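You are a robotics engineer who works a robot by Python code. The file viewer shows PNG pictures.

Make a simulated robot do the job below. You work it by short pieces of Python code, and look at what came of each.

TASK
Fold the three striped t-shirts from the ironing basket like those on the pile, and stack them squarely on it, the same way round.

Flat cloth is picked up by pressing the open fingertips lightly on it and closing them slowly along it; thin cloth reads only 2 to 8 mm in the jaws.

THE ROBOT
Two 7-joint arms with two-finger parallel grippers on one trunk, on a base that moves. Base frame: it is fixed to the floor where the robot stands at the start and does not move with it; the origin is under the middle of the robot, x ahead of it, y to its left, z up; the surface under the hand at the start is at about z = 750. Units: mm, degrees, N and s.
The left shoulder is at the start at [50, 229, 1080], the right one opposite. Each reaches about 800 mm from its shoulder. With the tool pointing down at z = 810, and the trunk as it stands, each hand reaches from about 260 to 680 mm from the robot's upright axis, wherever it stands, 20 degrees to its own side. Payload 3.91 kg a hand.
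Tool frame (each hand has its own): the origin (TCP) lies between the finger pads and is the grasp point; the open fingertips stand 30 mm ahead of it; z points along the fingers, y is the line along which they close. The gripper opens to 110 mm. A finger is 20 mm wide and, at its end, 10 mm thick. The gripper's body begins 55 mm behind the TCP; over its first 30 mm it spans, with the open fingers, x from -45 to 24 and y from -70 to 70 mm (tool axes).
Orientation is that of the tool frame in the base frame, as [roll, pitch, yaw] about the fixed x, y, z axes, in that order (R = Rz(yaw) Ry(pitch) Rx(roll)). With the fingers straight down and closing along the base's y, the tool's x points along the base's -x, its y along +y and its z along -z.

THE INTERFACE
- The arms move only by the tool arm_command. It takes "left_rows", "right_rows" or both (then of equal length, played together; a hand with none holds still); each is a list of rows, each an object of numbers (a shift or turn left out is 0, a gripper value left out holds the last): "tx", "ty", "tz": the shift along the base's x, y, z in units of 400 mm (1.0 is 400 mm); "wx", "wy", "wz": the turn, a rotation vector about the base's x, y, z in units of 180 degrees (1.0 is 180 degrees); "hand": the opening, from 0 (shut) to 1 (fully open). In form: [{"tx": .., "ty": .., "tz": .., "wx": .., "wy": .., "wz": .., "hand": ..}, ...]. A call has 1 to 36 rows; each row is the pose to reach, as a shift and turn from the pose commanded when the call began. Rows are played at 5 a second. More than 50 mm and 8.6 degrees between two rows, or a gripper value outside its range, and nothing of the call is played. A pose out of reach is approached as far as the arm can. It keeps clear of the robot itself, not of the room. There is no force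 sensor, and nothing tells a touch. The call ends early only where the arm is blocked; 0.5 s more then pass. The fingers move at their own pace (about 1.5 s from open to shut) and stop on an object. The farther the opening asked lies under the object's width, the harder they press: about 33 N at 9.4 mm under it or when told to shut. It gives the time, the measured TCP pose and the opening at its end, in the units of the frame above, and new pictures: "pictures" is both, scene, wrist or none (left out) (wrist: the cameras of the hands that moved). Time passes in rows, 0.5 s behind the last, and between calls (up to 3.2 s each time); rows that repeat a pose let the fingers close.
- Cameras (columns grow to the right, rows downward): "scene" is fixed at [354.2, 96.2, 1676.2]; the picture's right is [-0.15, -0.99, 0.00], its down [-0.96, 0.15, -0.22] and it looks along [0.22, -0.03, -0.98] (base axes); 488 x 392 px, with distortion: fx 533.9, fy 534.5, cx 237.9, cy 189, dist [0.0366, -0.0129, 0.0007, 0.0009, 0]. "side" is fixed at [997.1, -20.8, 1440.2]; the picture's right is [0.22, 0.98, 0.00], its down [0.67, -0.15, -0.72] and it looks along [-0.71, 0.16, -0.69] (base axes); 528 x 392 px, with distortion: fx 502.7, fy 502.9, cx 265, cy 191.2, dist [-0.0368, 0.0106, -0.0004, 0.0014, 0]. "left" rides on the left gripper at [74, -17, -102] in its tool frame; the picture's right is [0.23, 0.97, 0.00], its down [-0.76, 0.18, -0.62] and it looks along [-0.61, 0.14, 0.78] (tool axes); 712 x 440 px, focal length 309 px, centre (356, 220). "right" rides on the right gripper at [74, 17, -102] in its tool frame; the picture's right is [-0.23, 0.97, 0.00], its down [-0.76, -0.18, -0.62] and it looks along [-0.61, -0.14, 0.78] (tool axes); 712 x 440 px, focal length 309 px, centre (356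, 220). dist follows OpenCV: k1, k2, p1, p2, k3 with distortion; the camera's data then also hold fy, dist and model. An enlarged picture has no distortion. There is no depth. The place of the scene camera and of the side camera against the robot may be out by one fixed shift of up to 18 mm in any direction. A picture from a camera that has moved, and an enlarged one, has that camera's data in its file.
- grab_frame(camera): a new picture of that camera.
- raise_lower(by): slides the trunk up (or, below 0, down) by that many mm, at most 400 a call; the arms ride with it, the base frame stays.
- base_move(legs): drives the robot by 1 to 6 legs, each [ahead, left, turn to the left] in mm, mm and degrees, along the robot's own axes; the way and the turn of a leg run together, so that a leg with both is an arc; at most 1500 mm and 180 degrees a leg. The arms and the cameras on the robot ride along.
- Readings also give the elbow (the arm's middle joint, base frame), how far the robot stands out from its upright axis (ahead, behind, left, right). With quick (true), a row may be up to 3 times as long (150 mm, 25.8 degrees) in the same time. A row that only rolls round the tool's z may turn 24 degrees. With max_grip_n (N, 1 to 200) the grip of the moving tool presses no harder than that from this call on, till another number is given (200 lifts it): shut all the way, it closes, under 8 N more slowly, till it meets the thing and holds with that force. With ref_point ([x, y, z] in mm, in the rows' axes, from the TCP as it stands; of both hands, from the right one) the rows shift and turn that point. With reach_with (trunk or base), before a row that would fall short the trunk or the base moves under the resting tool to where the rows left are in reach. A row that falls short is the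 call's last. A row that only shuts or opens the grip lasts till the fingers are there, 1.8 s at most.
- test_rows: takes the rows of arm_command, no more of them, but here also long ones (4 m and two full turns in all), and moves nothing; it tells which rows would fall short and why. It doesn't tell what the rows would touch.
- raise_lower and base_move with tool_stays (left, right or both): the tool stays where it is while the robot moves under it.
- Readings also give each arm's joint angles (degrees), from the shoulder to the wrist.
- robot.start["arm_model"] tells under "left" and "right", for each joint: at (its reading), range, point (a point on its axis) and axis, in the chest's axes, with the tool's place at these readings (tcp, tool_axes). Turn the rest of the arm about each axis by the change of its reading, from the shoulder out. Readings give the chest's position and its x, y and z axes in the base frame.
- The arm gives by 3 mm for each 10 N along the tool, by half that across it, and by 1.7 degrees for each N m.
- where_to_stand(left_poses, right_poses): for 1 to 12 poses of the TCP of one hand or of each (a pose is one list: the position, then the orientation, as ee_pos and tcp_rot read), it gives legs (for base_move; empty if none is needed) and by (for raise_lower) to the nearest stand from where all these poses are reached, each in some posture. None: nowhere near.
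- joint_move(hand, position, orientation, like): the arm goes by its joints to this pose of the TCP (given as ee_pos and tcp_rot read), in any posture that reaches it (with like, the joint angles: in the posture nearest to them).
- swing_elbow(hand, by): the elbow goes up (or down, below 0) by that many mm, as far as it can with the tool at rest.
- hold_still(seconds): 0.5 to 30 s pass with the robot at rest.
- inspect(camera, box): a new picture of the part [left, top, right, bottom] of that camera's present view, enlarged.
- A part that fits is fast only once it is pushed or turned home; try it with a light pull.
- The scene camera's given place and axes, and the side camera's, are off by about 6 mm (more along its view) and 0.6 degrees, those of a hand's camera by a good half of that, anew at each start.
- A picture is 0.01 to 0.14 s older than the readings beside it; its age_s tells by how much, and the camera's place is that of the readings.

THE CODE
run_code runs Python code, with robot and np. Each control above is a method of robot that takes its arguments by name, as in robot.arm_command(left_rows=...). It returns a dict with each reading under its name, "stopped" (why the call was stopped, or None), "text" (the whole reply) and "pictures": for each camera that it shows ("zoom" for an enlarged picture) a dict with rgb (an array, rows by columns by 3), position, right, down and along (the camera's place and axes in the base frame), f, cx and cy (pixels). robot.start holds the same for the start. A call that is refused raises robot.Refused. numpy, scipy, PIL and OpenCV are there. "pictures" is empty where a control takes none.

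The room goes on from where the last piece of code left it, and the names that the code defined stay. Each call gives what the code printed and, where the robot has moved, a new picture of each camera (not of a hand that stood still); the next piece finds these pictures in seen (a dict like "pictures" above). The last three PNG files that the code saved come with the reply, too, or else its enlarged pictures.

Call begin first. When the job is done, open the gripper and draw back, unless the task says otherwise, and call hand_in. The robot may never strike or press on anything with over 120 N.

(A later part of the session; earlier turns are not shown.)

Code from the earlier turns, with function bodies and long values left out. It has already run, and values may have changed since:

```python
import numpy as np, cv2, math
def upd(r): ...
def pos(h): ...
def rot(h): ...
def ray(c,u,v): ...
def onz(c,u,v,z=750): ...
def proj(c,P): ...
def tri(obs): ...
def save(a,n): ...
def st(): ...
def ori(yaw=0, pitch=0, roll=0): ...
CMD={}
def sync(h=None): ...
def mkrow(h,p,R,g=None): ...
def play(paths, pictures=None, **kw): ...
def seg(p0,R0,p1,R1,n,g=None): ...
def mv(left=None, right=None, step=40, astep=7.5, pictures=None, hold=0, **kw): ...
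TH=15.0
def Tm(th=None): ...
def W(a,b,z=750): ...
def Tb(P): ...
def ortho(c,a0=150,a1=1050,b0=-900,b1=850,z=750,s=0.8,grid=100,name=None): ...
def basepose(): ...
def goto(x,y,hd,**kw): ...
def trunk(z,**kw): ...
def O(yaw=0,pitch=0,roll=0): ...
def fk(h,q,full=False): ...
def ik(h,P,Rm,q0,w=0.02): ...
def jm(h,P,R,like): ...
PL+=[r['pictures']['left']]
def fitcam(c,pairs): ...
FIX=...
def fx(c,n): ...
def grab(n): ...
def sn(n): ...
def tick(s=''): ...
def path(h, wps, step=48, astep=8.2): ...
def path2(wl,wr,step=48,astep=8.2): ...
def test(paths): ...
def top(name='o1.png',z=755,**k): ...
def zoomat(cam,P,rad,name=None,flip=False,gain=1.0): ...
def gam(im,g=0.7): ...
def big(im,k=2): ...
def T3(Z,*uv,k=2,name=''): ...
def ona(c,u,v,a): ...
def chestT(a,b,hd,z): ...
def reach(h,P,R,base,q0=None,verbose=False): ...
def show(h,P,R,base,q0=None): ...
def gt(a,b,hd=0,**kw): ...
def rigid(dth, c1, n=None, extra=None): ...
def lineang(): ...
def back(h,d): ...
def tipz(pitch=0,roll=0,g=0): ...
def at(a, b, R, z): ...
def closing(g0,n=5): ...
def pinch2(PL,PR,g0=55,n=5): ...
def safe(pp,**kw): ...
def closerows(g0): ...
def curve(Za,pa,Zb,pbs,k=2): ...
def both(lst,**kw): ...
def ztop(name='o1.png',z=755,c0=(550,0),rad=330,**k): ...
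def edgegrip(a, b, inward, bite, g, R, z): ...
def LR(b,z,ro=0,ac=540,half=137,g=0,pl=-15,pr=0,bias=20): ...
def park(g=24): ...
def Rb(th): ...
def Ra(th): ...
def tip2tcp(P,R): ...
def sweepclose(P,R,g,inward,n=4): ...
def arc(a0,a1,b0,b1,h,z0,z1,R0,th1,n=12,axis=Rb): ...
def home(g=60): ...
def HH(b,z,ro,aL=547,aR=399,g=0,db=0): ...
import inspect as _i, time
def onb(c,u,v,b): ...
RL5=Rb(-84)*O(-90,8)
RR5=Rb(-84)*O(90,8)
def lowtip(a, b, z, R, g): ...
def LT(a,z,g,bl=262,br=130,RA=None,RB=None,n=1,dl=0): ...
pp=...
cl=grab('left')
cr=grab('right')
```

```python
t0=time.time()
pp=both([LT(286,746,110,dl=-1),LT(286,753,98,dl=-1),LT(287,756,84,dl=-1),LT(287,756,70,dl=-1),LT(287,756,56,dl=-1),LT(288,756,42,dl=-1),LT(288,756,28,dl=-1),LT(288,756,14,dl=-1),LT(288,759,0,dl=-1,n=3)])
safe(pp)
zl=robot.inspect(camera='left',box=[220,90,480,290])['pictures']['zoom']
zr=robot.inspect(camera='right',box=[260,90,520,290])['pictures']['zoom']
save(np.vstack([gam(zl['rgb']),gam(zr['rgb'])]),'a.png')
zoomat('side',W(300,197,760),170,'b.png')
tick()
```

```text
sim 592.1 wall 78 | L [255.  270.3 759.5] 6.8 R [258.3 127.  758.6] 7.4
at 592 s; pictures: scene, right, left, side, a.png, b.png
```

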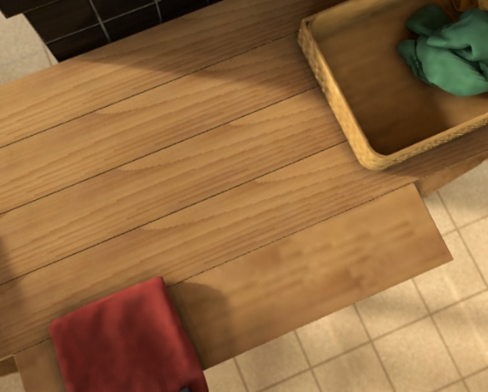

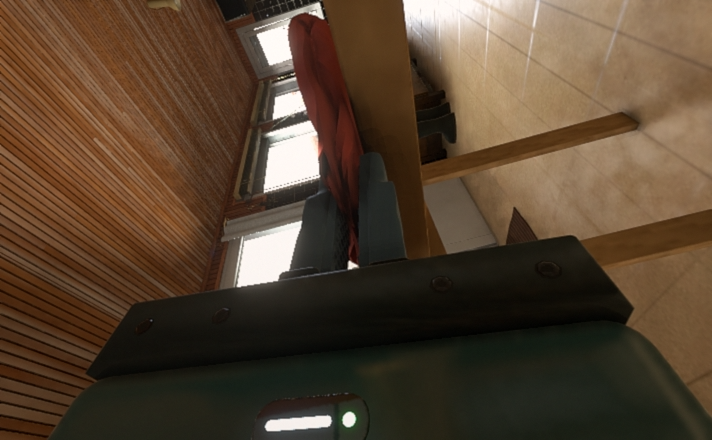

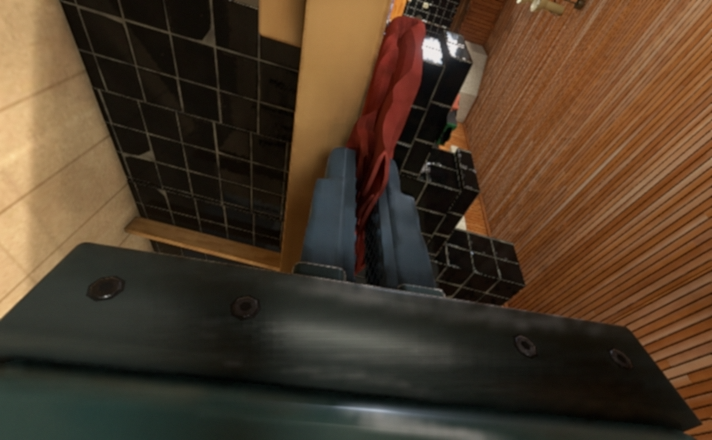

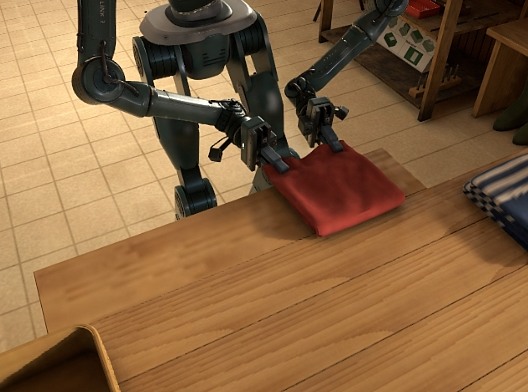

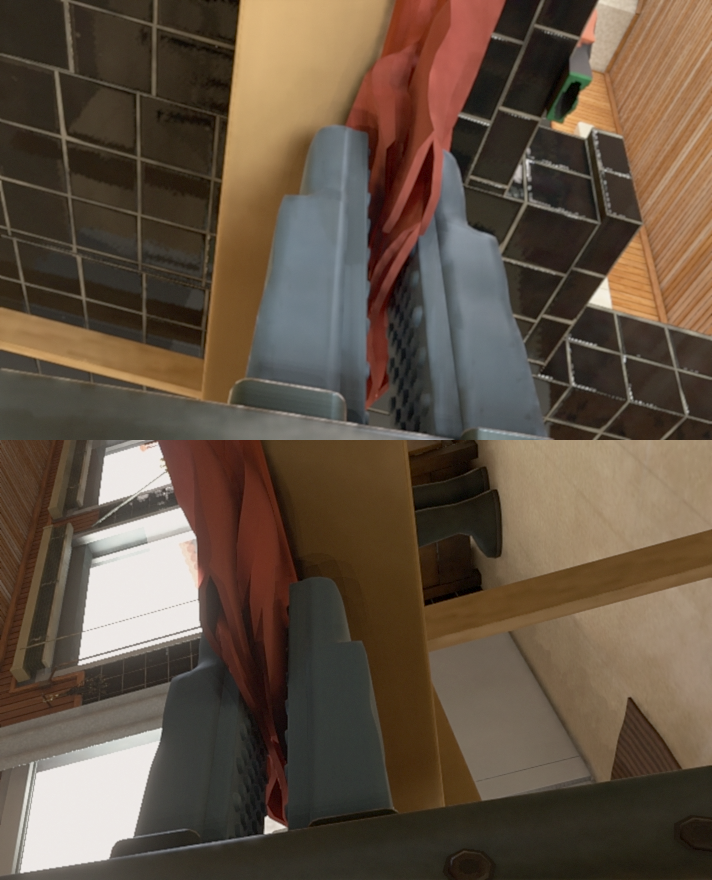

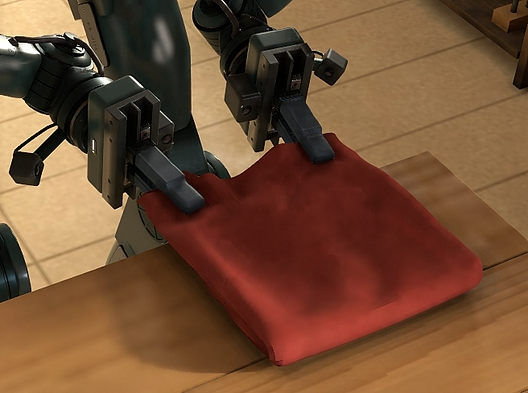

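```python
t0=time.time()
def PK(a,z,th,bc=198,half=68,pit=8,g=0,n=1,yaw=0):
    # both hands by their fingertips; th: tool's turn about b (0 vertical, -84 pointing ahead)
    A=Rb(th)*O(-90,pit); B=Rb(th)*O(90,pit)
    return ((tip2tcp(W(a,bc+half,z),A),A,g,n),(tip2tcp(W(a,bc-half,z),B),B,g,n))
print(Tb(pos('left')+rot('left').apply([0,0,30])),Tb(pos('right')+rot('right').apply([0,0,30])))
print(Tb(CMD['left'][0]+CMD['left'][1].apply([0,0,30])),Tb(CMD['right'][0]+CMD['right'][1].apply([0,0,30])))
pp=both([PK(290,790,-76,196,64),PK(305,840,-60,196,64),PK(335,895,-42,196,64),PK(370,940,-25,196,64),PK(385,985,-10,196,64),PK(380,1020,-5,196,64)])
test(pp)
```

```text
[284.6 266.1 756.4] [287.8 131.3 755.6]
[285. 258. 759.] [288. 132. 759.]
every row is in reach
at 592 s; pictures: scene, side
```

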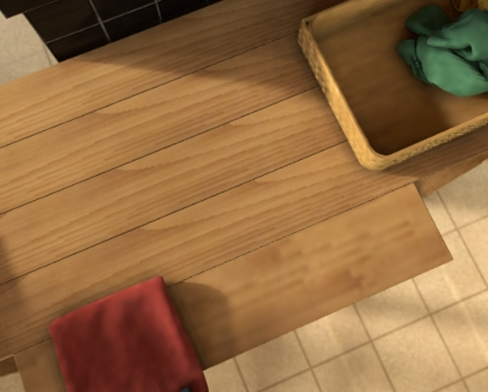

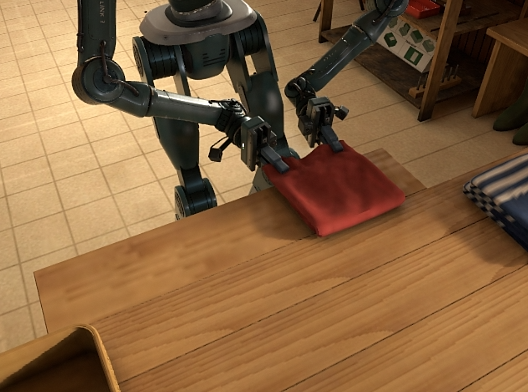

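```python
t0=time.time()
pp=both([PK(290,790,-76,198,68,9),PK(305,840,-60,198,68,10),PK(335,895,-42,198,68,11),PK(370,940,-25,198,68,12),PK(385,985,-10,198,68,12),PK(380,1020,-3,198,68,12)])
safe(pp)
def tips(): return Tb(pos('left')+rot('left').apply([0,0,30])),Tb(pos('right')+rot('right').apply([0,0,30]))
print(tips()); tick(); st()
zoomat('side',W(380,197,930),220,'b.png')
```

```text
(array([ 382.1,  271.6, 1020.3]), array([ 378.8,  126.8, 1016.3]))
 sim 595.1 wall 96 | L [ 380.7  277.9 1049.6] 6.7 R [ 377.4  120.4 1045.6] 7.4
clock 595.1
left_ee_pos [295.8, 367.0, 1049.6]
left_tcp_rot [177.3, 12.2, 104.6]
left_opening 6.7
left_joint angles [92.4, 27.9, -84.5, 77.3, 96.7, -86.0, -41.3]
left_elbow [17.6, 551.3, 1198.6]
right_ee_pos [333.4, 214.0, 1045.6]
right_tcp_rot [-177.3, 12.2, -74.3]
right_opening 7.4
right_joint angles [80.8, 18.7, -66.2, 75.5, 80.8, -96.3, -35.7]
right_elbow [214.7, -86.4, 1143.9]
robot x, y, heading [-205.2, 117.8, 15.8]
chest position [-206.1, 118.3, 1184.8]
trunk travel left (down, up) [-395.0, 108.0]
at 596 s; pictures: scene, right, left, side, b.png
```

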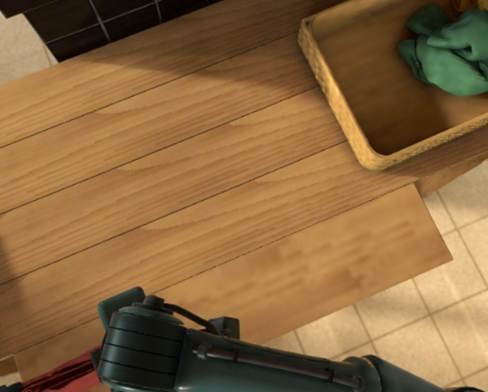

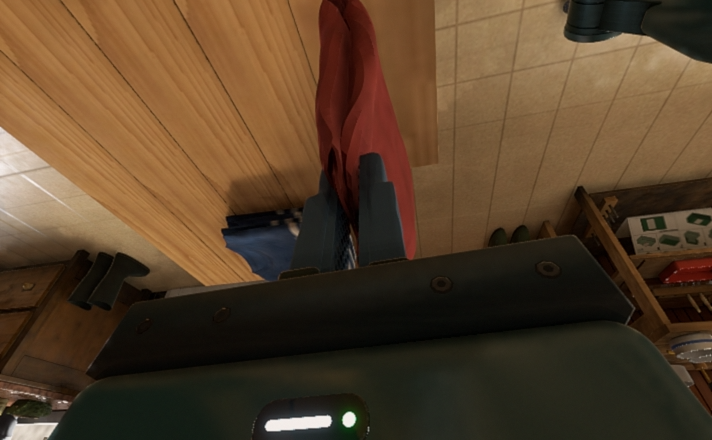

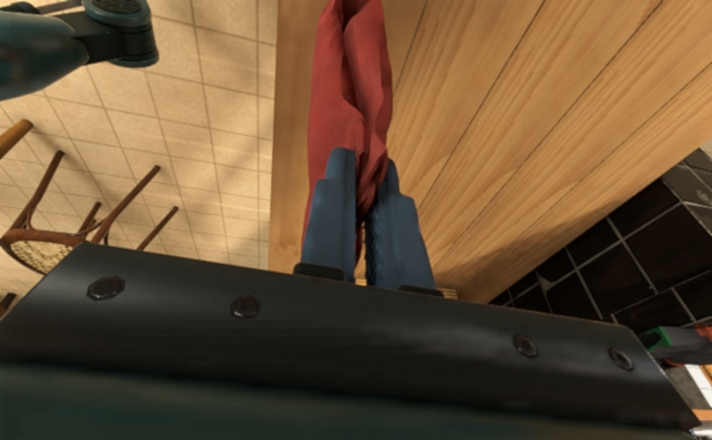

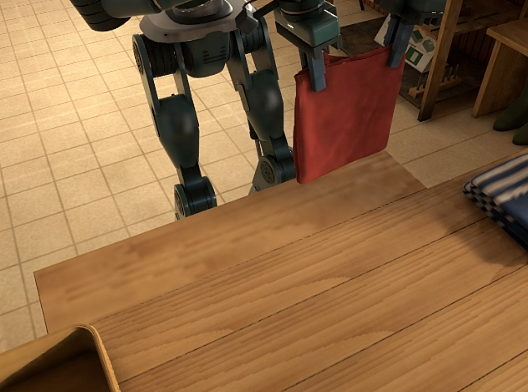

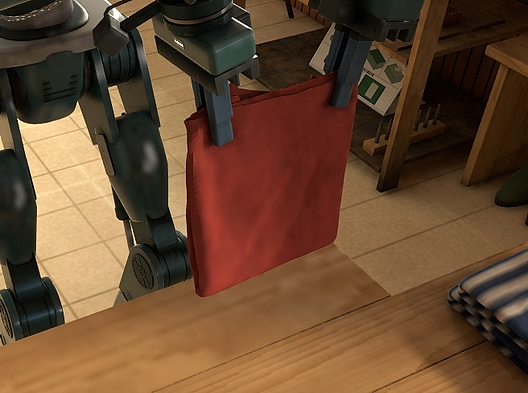

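```python
t0=time.time()
sync()
pp=both([PK(300,1025,-3,215,70,12)])
safe(pp); print(tips())
gt(60,200,0)
tick(); st(); print(Tb([*basepose()[:2],0]),basepose()[2]-TH)
```

```text
(array([ 297. ,  285.3, 1023.5]), array([ 300.4,  145.6, 1025.7]))
base [  4.5 207.7  14.8] table [ 58.1 199.5]
 sim 600.4 wall 137 | L [ 523.6  317.7 1053.1] 6.7 R [ 524.8  165.3 1053.9] 7.4
clock 600.4
left_ee_pos [423.5, 442.4, 1053.1]
left_tcp_rot [177.0, 11.8, 103.4]
left_opening 6.7
left_joint angles [91.8, 39.5, -82.6, 101.8, 96.1, -86.3, -28.5]
left_elbow [190.7, 681.5, 1195.9]
right_ee_pos [464.1, 295.5, 1053.9]
right_tcp_rot [-176.8, 12.0, -75.2]
right_opening 7.4
right_joint angles [78.4, 22.3, -64.7, 96.0, 81.9, -99.1, -19.8]
right_elbow [415.8, -22.4, 1135.4]
robot x, y, heading [4.5, 207.7, 14.8]
chest position [4.5, 209.6, 1185.3]
trunk travel left (down, up) [-405.0, 98.0]
[ 58.1 199.5   0. ] -0.1999999999999993
at 601 s; pictures: scene, right, left, side
```

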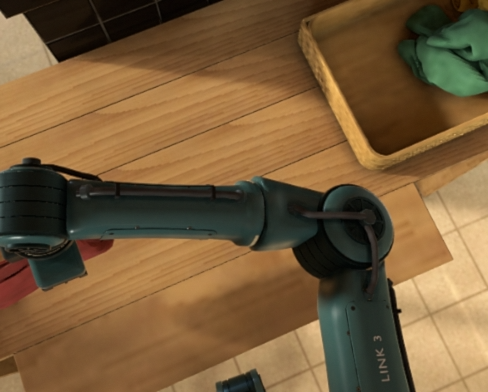

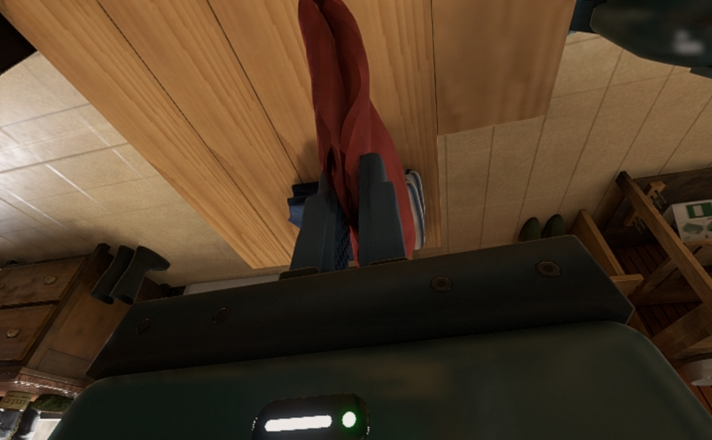

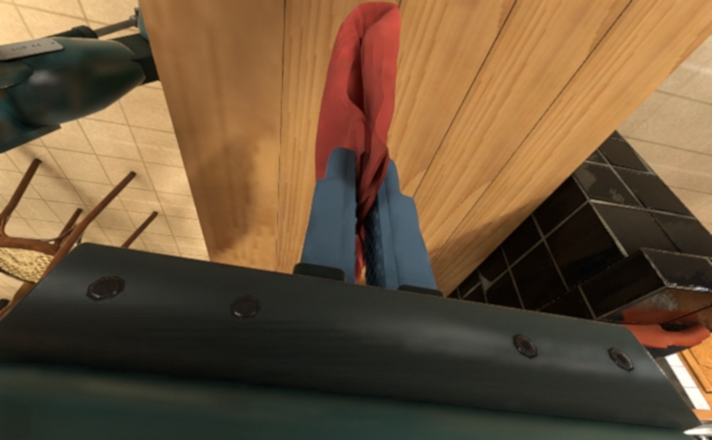

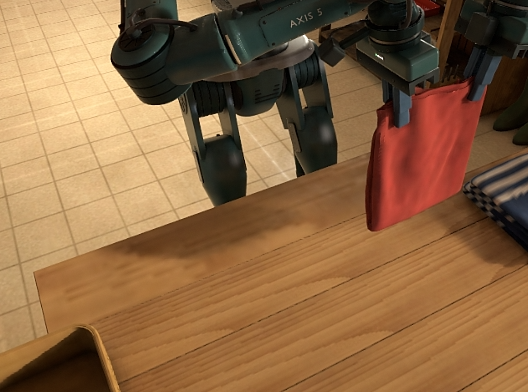

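```python
t0=time.time()
r=gt(85,360,7)
print(r.get('stopped')); print([l for l in r['text'].split('\n') if 'out' in l or 'bump' in l or 'short' in l])
tick(); st(); print(tips())
```

```text
base [-15.1 376.2  21.8] table [ 82.8 367.3]
None
['stands out: [520.0, 295.0, 475.0, 397.0]']
 sim 603.3 wall 62 | L [ 533.5  535.2 1052.8] 6.7 R [ 553.7  383.4 1055.6] 7.4
clock 603.3
left_ee_pos [376.8, 655.0, 1052.8]
left_tcp_rot [177.0, 11.8, 110.3]
left_opening 6.7
left_joint angles [91.8, 39.5, -82.6, 101.7, 96.2, -86.3, -28.5]
left_elbow [114.8, 865.1, 1195.1]
right_ee_pos [435.6, 513.6, 1055.6]
right_tcp_rot [-176.8, 12.0, -68.3]
right_opening 7.4
right_joint angles [78.4, 22.3, -64.7, 95.9, 81.9, -99.1, -19.8]
right_elbow [424.6, 190.0, 1132.3]
robot x, y, heading [-15.1, 376.2, 21.8]
chest position [-11.1, 373.2, 1185.0]
trunk travel left (down, up) [-405.0, 98.0]
(array([ 535.6,  529.2, 1023.5]), array([ 554.6,  389.7, 1026.3]))
at 604 s; pictures: scene, right, left, side
```

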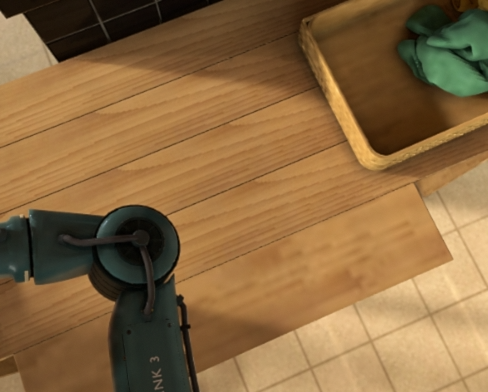

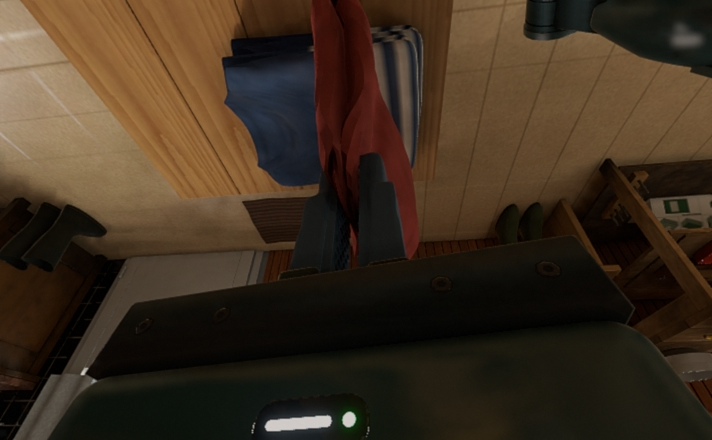

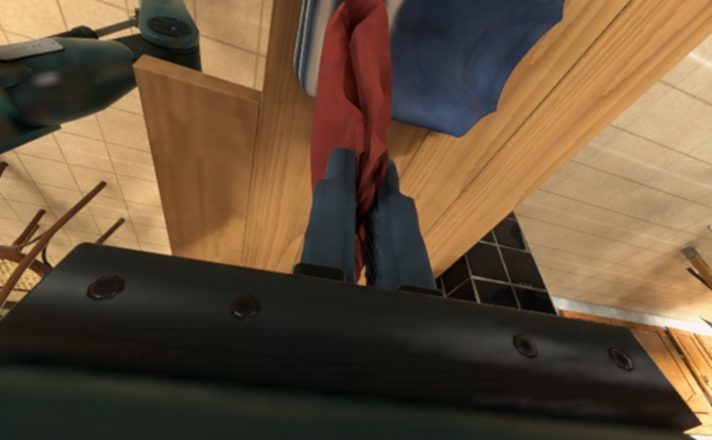

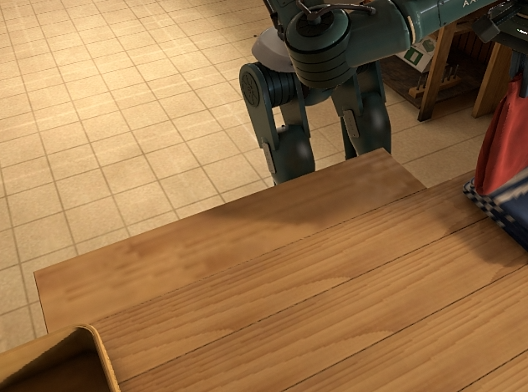

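```python
t0=time.time()
cl=grab('left'); cr=grab('right')
o1=ortho(cr,420,820,360,700,z=780,s=1.6,grid=50); o2=ortho(cl,420,820,360,700,z=780,s=1.6,grid=50)
save(gam(np.hstack([o1,o2])),'a.png')
print(type(PL),len(PL))
ims=[ortho(c,420,820,360,700,z=780,s=1.6,grid=50) for c in (PL if isinstance(PL,list) else PL.values())]
save(np.hstack(ims[:3]),'b.png')
def laypath(z0=990,a0=485,a1=690,bc=520,half=70,pit=14,th1=0):
    return both([PK(a0,1020,0,bc,half,pit),PK(a0,z0,0,bc,half,pit),PK(a0+60,z0-20,0,bc,half,pit),PK(a0+130,z0-70,th1*0.5,bc,half,pit),PK(a0+180,z0-130,th1,bc,half,pit),PK(a1,815,th1,bc,half,pit),PK(a1+25,815,th1,bc,half,pit)])
for th in (0,-10,-20): test(laypath(th1=th))
```

```text
<class 'list'> 3
left hand would fall short: row 12 (row 12: the arm is stretched; short by 18.0 mm and 0.0 degrees; the last pose is in reach with the trunk moved by -100.0 mm; with reach_with the robot looks for a place from which the rows are in reach)
right hand would fall short: row 12 (row 12: the arm is stretched; short by 19.0 mm and 0.0 degrees; the last pose is in reach with the trunk moved by -100.0 mm; with reach_with the robot looks for a place from which the rows are in reach)
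every row is in reach
every row is in reach
at 604 s; pictures: scene, side, a.png, b.png
```

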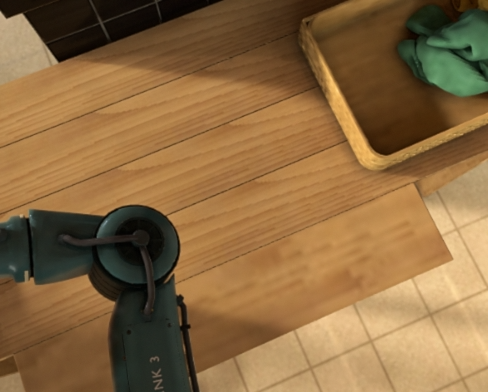

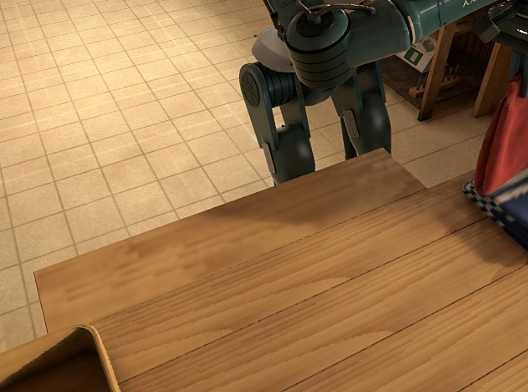

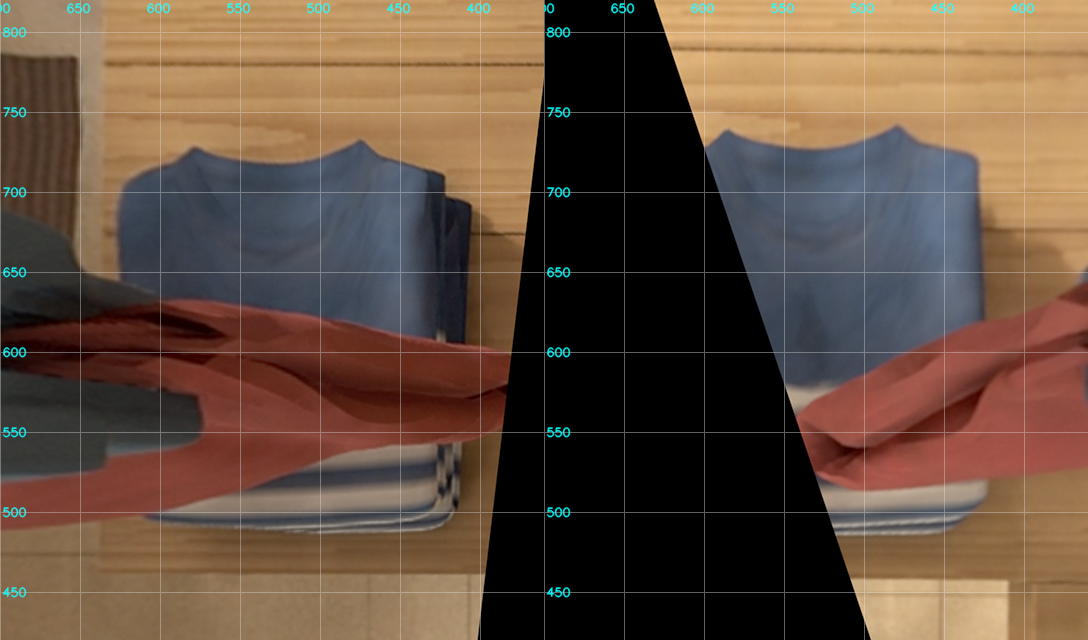

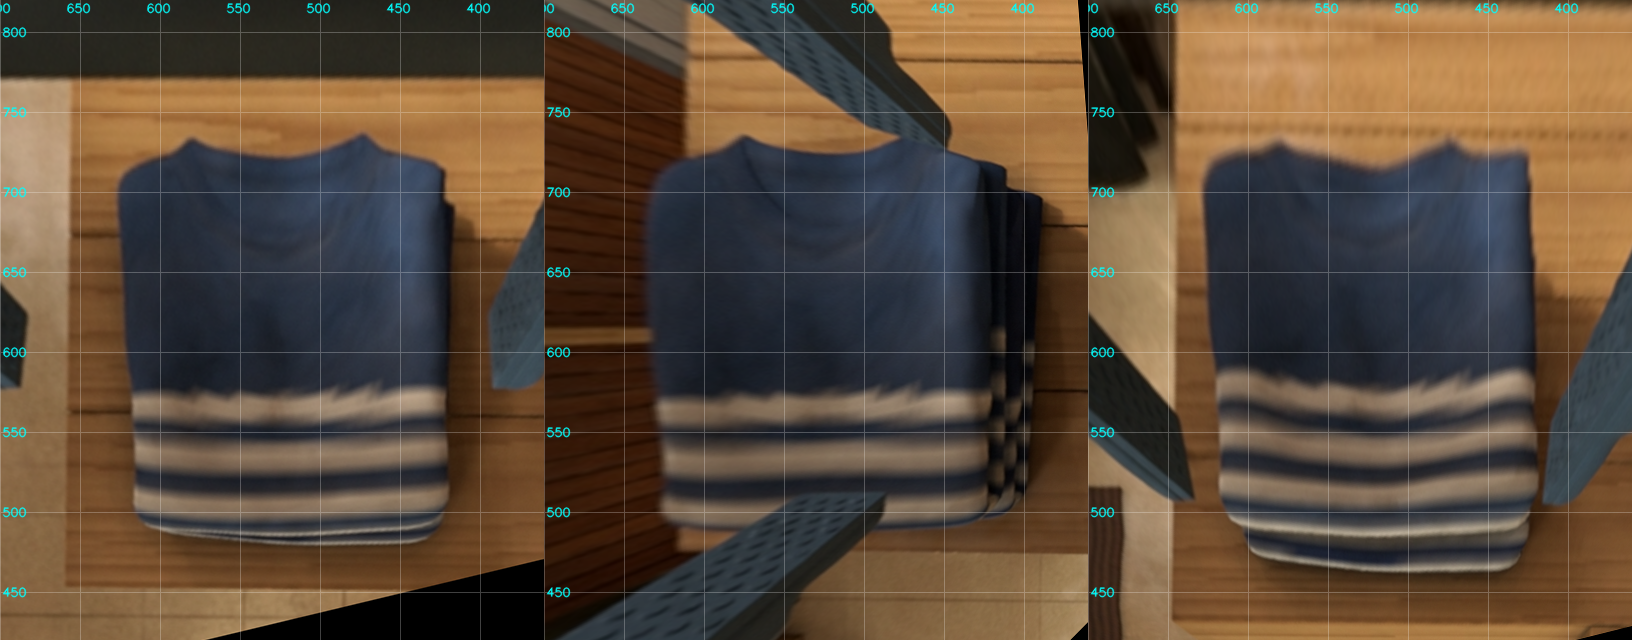

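```python
t0=time.time()
pp=both([PK(520,1022,0,495,70,14,n=2),PK(492,1020,0,523,70,14,n=3),PK(492,1020,0,523,70,14,n=3)])
safe(pp)
trunk(1160)
print(tips()); tick()
cl=grab('left'); cr=grab('right')
save(np.vstack([gam(cl['rgb']),gam(cr['rgb'])]),'a.png')
z=robot.inspect(camera='side',box=[420,130,528,260])['pictures']['zoom']; save(gam(z['rgb']),'b.png')
```

```text
(array([492.9, 594.9, 995.9]), array([490.8, 453.4, 994.9]))
 sim 606.8 wall 66 | L [ 492.8  602.2 1025. ] 6.7 R [ 490.8  446.2 1024. ] 7.4
at 607 s; pictures: scene, right, left, side, a.png, b.png
```

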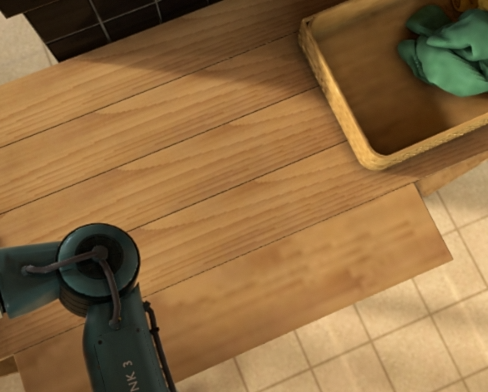

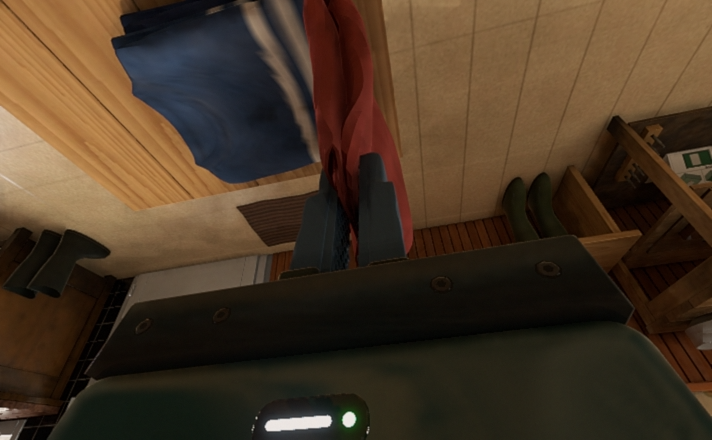

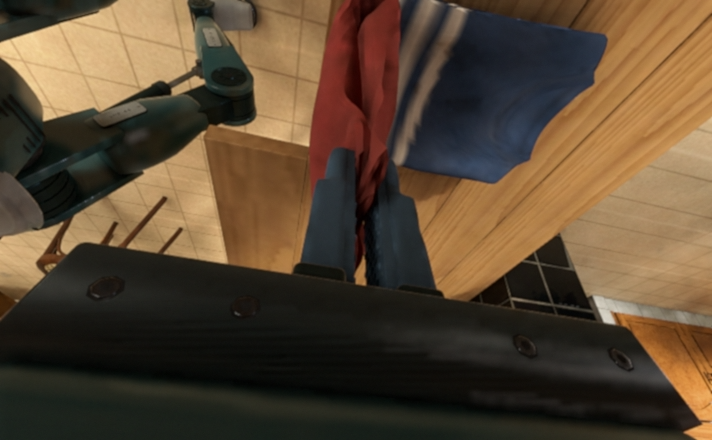

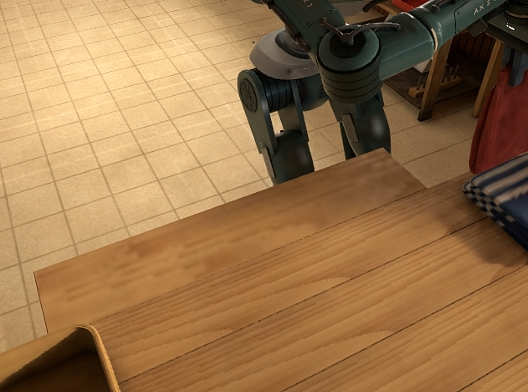

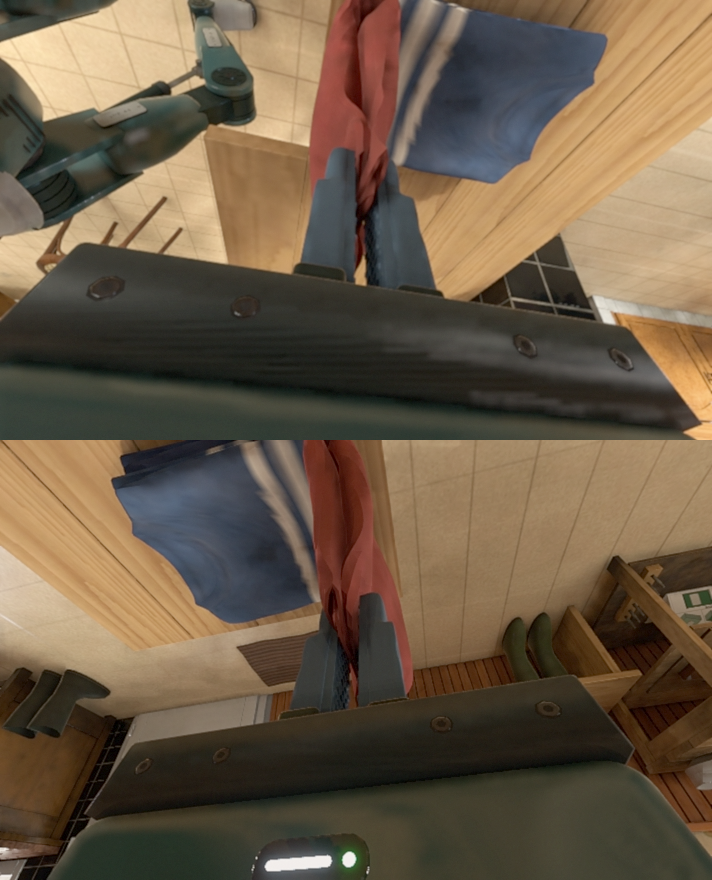

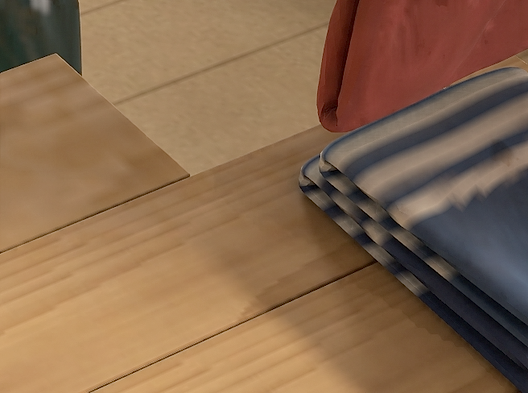

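```python
t0=time.time()
def sidez(name='b.png',box=[420,130,528,260]):
    z=dict(robot.inspect(camera='side',box=box)['pictures']['zoom'])
    raw=robot.start['pictures']['side']
    M=np.array([FIX['side'][k] for k in ('right','down','along')]).T@np.array([raw[k] for k in ('right','down','along')])
    for k in ('right','down','along'): z[k]=M@np.array(z[k])
    z['position']=FIX['side']['position']
    if name: save(gam(z['rgb']),name)
    return z
z=sidez(None)
for uv in [(330,131),(322,160),(300,183),(335,143),(500,68),(440,88)]:
    print(uv,[np.round(onb(z,*uv,b),0) for b in (420,430)],ona(z,*uv,492))
```

```text
(330, 131) [array([509., 420., 814.]), array([502., 430., 805.])] [492.  445.7 790.1]
(322, 160) [array([511., 420., 790.]), array([504., 430., 781.])] [492.  449.1 762.7]
(300, 183) [array([502., 420., 762.]), array([495., 430., 753.])] [492.  434.9 747.7]
(335, 143) [array([515., 420., 808.]), array([509., 430., 799.])] [492.  456.  775.2]
(500, 68) [array([592., 420., 925.]), array([587., 430., 917.])] [492.  609.5 781.8]
(440, 88) [array([565., 420., 891.]), array([559., 430., 882.])] [492.  548.3 787.2]
at 607 s; pictures: 607_zoom.png
```

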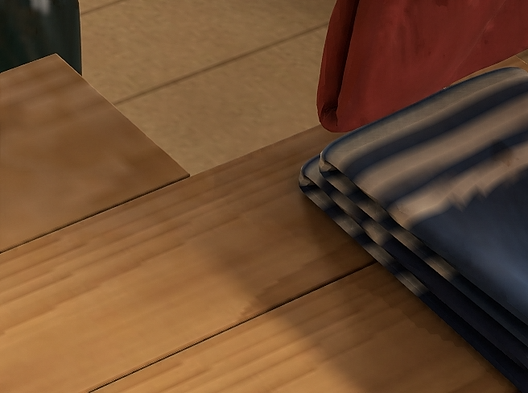

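```python
t0=time.time()
K=lambda a,z,th=0,g=0,n=1: PK(a,z,th,523,70,14,g,n)
pp=both([K(494,985),K(497,975,n=2),K(520,966),K(545,953),K(572,937),K(600,917,n=2)])
safe(pp)
print(tips()); tick()
cl=grab('left'); cr=grab('right')
save(np.vstack([gam(cl['rgb']),gam(cr['rgb'])]),'a.png')
z=sidez()
```

```text
(array([598.8, 590.4, 915.1]), array([597.6, 452.3, 914.9]))
 sim 609.1 wall 70 | L [598.8 597.7 944.2] 6.7 R [597.7 445.1 944. ] 7.4
at 610 s; pictures: scene, right, left, side, a.png, b.png
```

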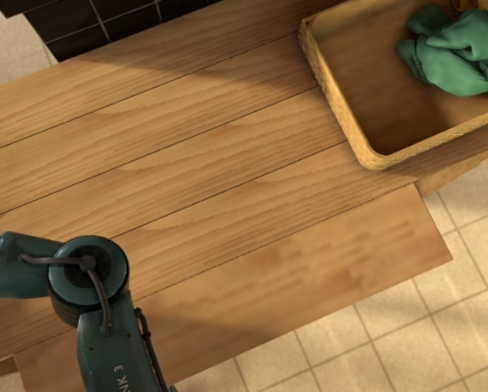

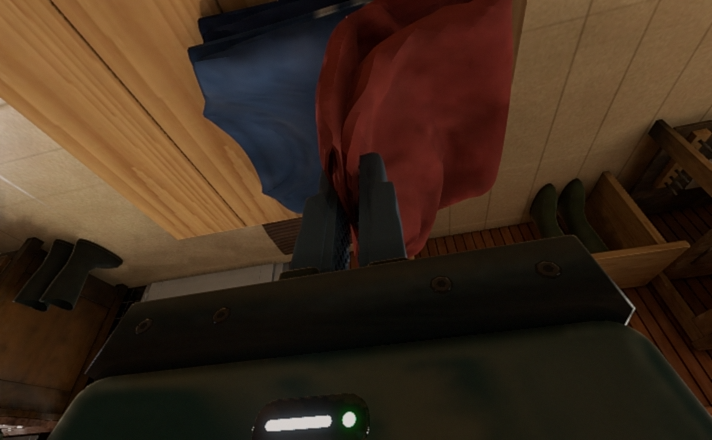

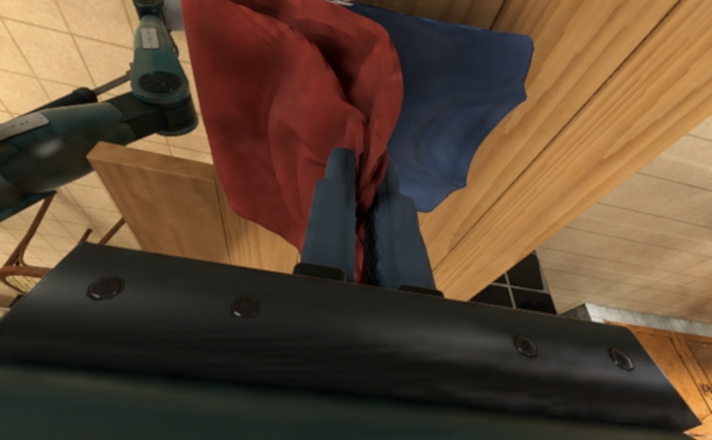

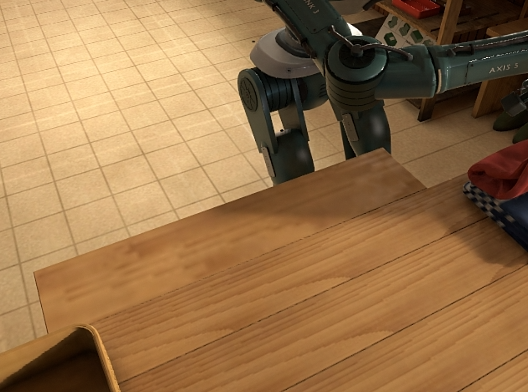

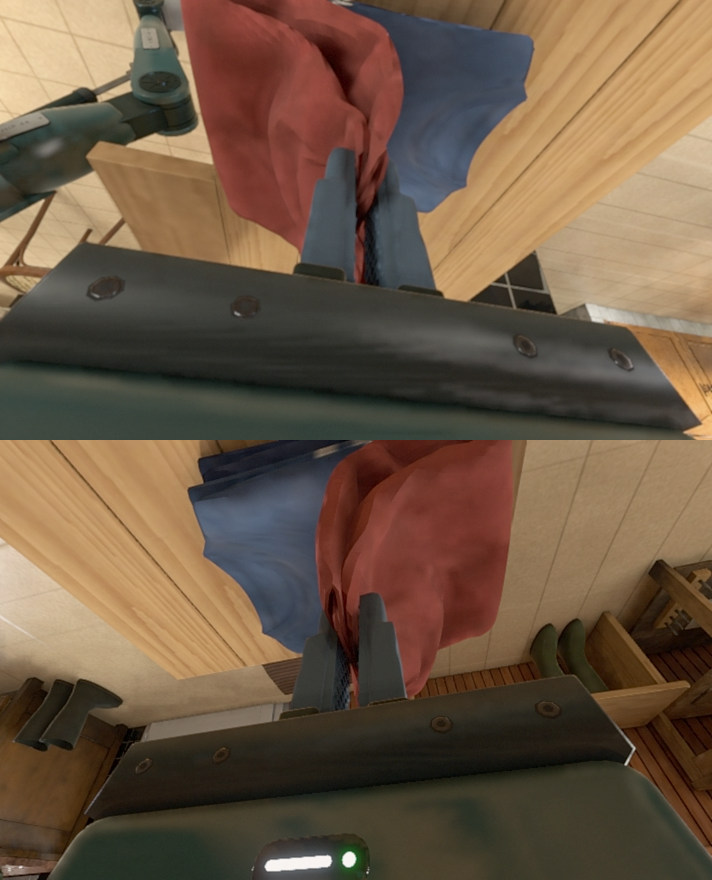

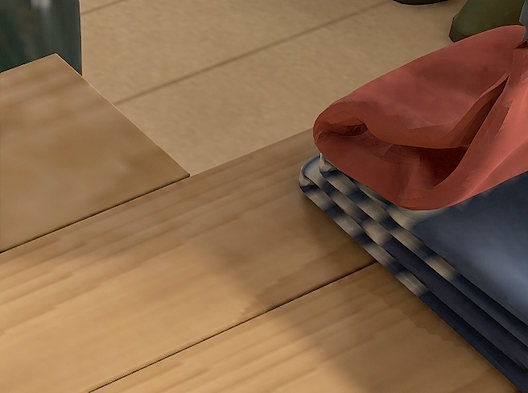

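```python
t0=time.time()
trunk(1112,tool_stays='both'); print(tips())
pp=both([K(622,897),K(643,873),K(660,848),K(673,825),K(681,808,n=2)])
for th in (0,8,15): test(both([K(643,873,th*.5),K(681,808,th),K(720,815,th)]))
```

```text
(array([599.6, 588.9, 914.7]), array([597.9, 452.1, 915.2]))
left hand would fall short: row 5 (row 5: the arm is stretched; short by 8.0 mm and 0.0 degrees; no clear posture reaches the last pose from here; it does with the base 100.0 mm ahead and 0.0 to the left; it does with the tool turned by [26.0, -14.0, 5.0] degrees about the base axes; with reach_with the robot looks for a place from which the rows are in reach)
right hand would fall short: row 5 (row 5: the arm is stretched; short by 13.0 mm and 0.0 degrees; no clear posture reaches the last pose from here; it does with the base 100.0 mm ahead and 0.0 to the left; it does with the tool turned by [8.0, -28.0, -7.0] degrees about the base axes; with reach_with the robot looks for a place from which the rows are in reach)
left hand would fall short: row 5 (row 5: the arm is stretched; short by 39.0 mm and 0.0 degrees; no clear posture reaches the last pose from here; it does with the base 100.0 mm ahead and 0.0 to the left; it does with the tool turned by [9.0, -28.0, 7.0] degrees about the base axes; with reach_with the robot looks for a place from which the rows are in reach)
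right hand would fall short: row 4, 5 (row 4: the arm is stretched; short by 4.0 mm and 0.0 degrees; no clear posture reaches the last pose from here; it does with the base 100.0 mm ahead and 0.0 to the left; it does with the tool turned by [7.0, -28.0, -7.0] degrees about the base axes; with reach_with the robot looks for a place from which the rows are in reach)
left hand would fall short: row 4, 5 (row 4: the arm is stretched; short by 27.0 mm and 3.0 degrees; no clear posture reaches the last pose from here; it does with the base 200.0 mm ahead and 0.0 to the left; with reach_with the robot looks for a place from which the rows are in reach)
right hand would fall short: row 4, 5 (row 4: joint 4 at its end (1 is at the shoulder); short by 30.0 mm and 3.0 degrees; no clear posture reaches the last pose from here; it does with the base 200.0 mm ahead and 0.0 to the left; with reach_with the robot looks for a place from which the rows are in reach)
at 612 s; pictures: scene, side
```

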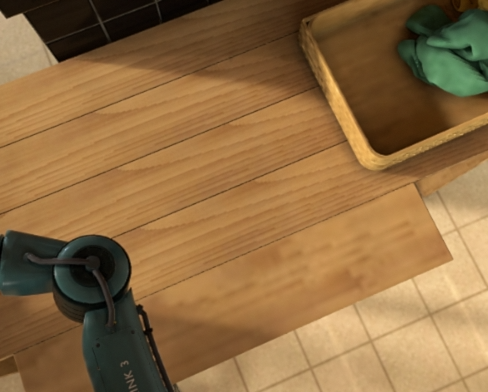

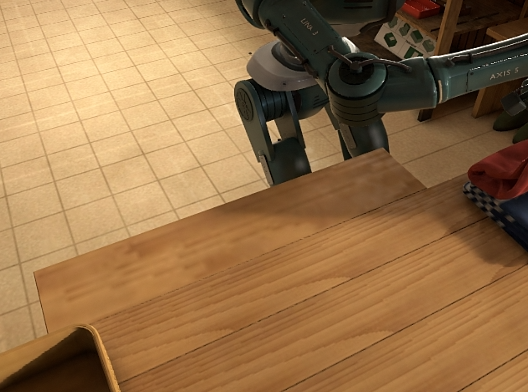

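```python
t0=time.time()
safe(pp)
print(tips()); tick()
cl=grab('left'); cr=grab('right')
save(np.vstack([gam(cl['rgb']),gam(cr['rgb'])]),'a.png')
z=sidez()
```

```text
(array([680.4, 592. , 809.9]), array([683.4, 453. , 808.9]))
 sim 613.2 wall 41 | L [680.4 599.1 839. ] 7.3 R [683.6 445.6 838. ] 7.5
at 613 s; pictures: scene, right, left, side, a.png, b.png
```

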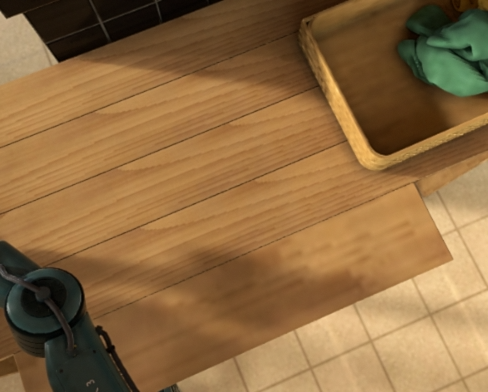

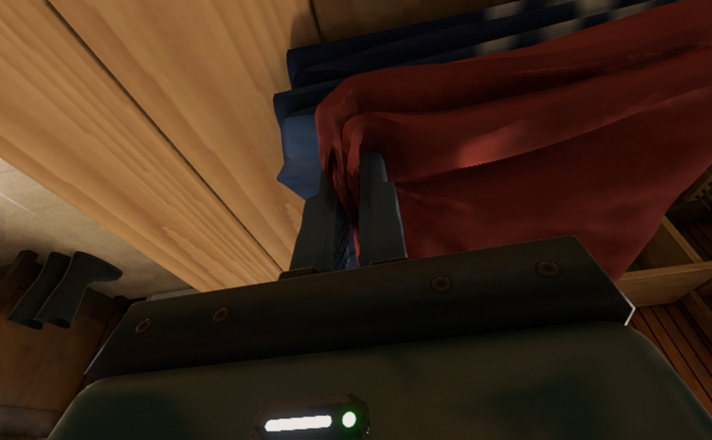

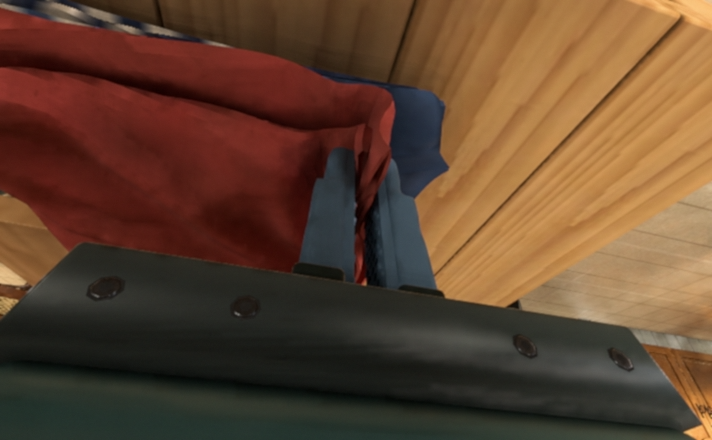

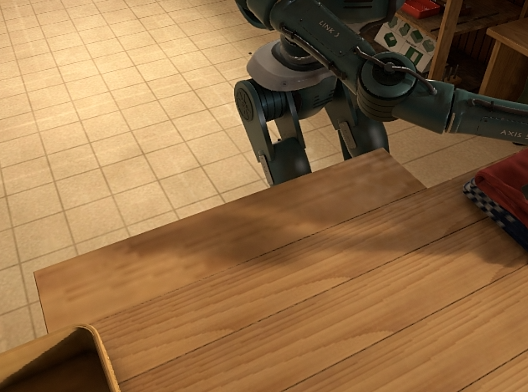

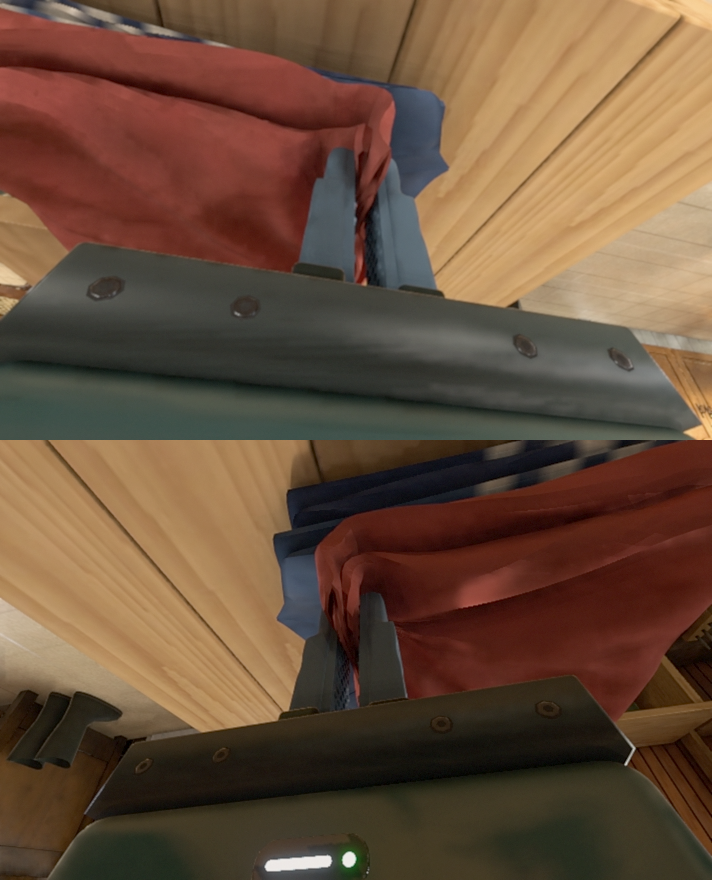

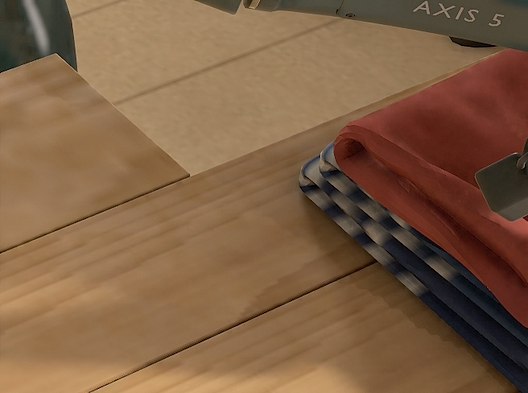

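```python
t0=time.time()
pp=both([K(685,812,-2,18),K(692,815,-5,32),K(699,818,-8,46),K(706,821,-11,60),K(713,824,-14,74),K(722,828,-17,80,n=2),K(730,850,-20,80)])
test(pp)
safe(pp)
print(tips()); tick()
cl=grab('left'); cr=grab('right')
save(np.vstack([gam(cl['rgb']),gam(cr['rgb'])]),'a.png')
```

```text
every row is in reach
(array([729.1, 596. , 851.1]), array([731.9, 453.8, 851.4]))
 sim 615.3 wall 54 | L [719.2 603.2 878.5] 79.6 R [722.  446.5 878.7] 80.6
at 615 s; pictures: scene, right, left, side, a.png
```

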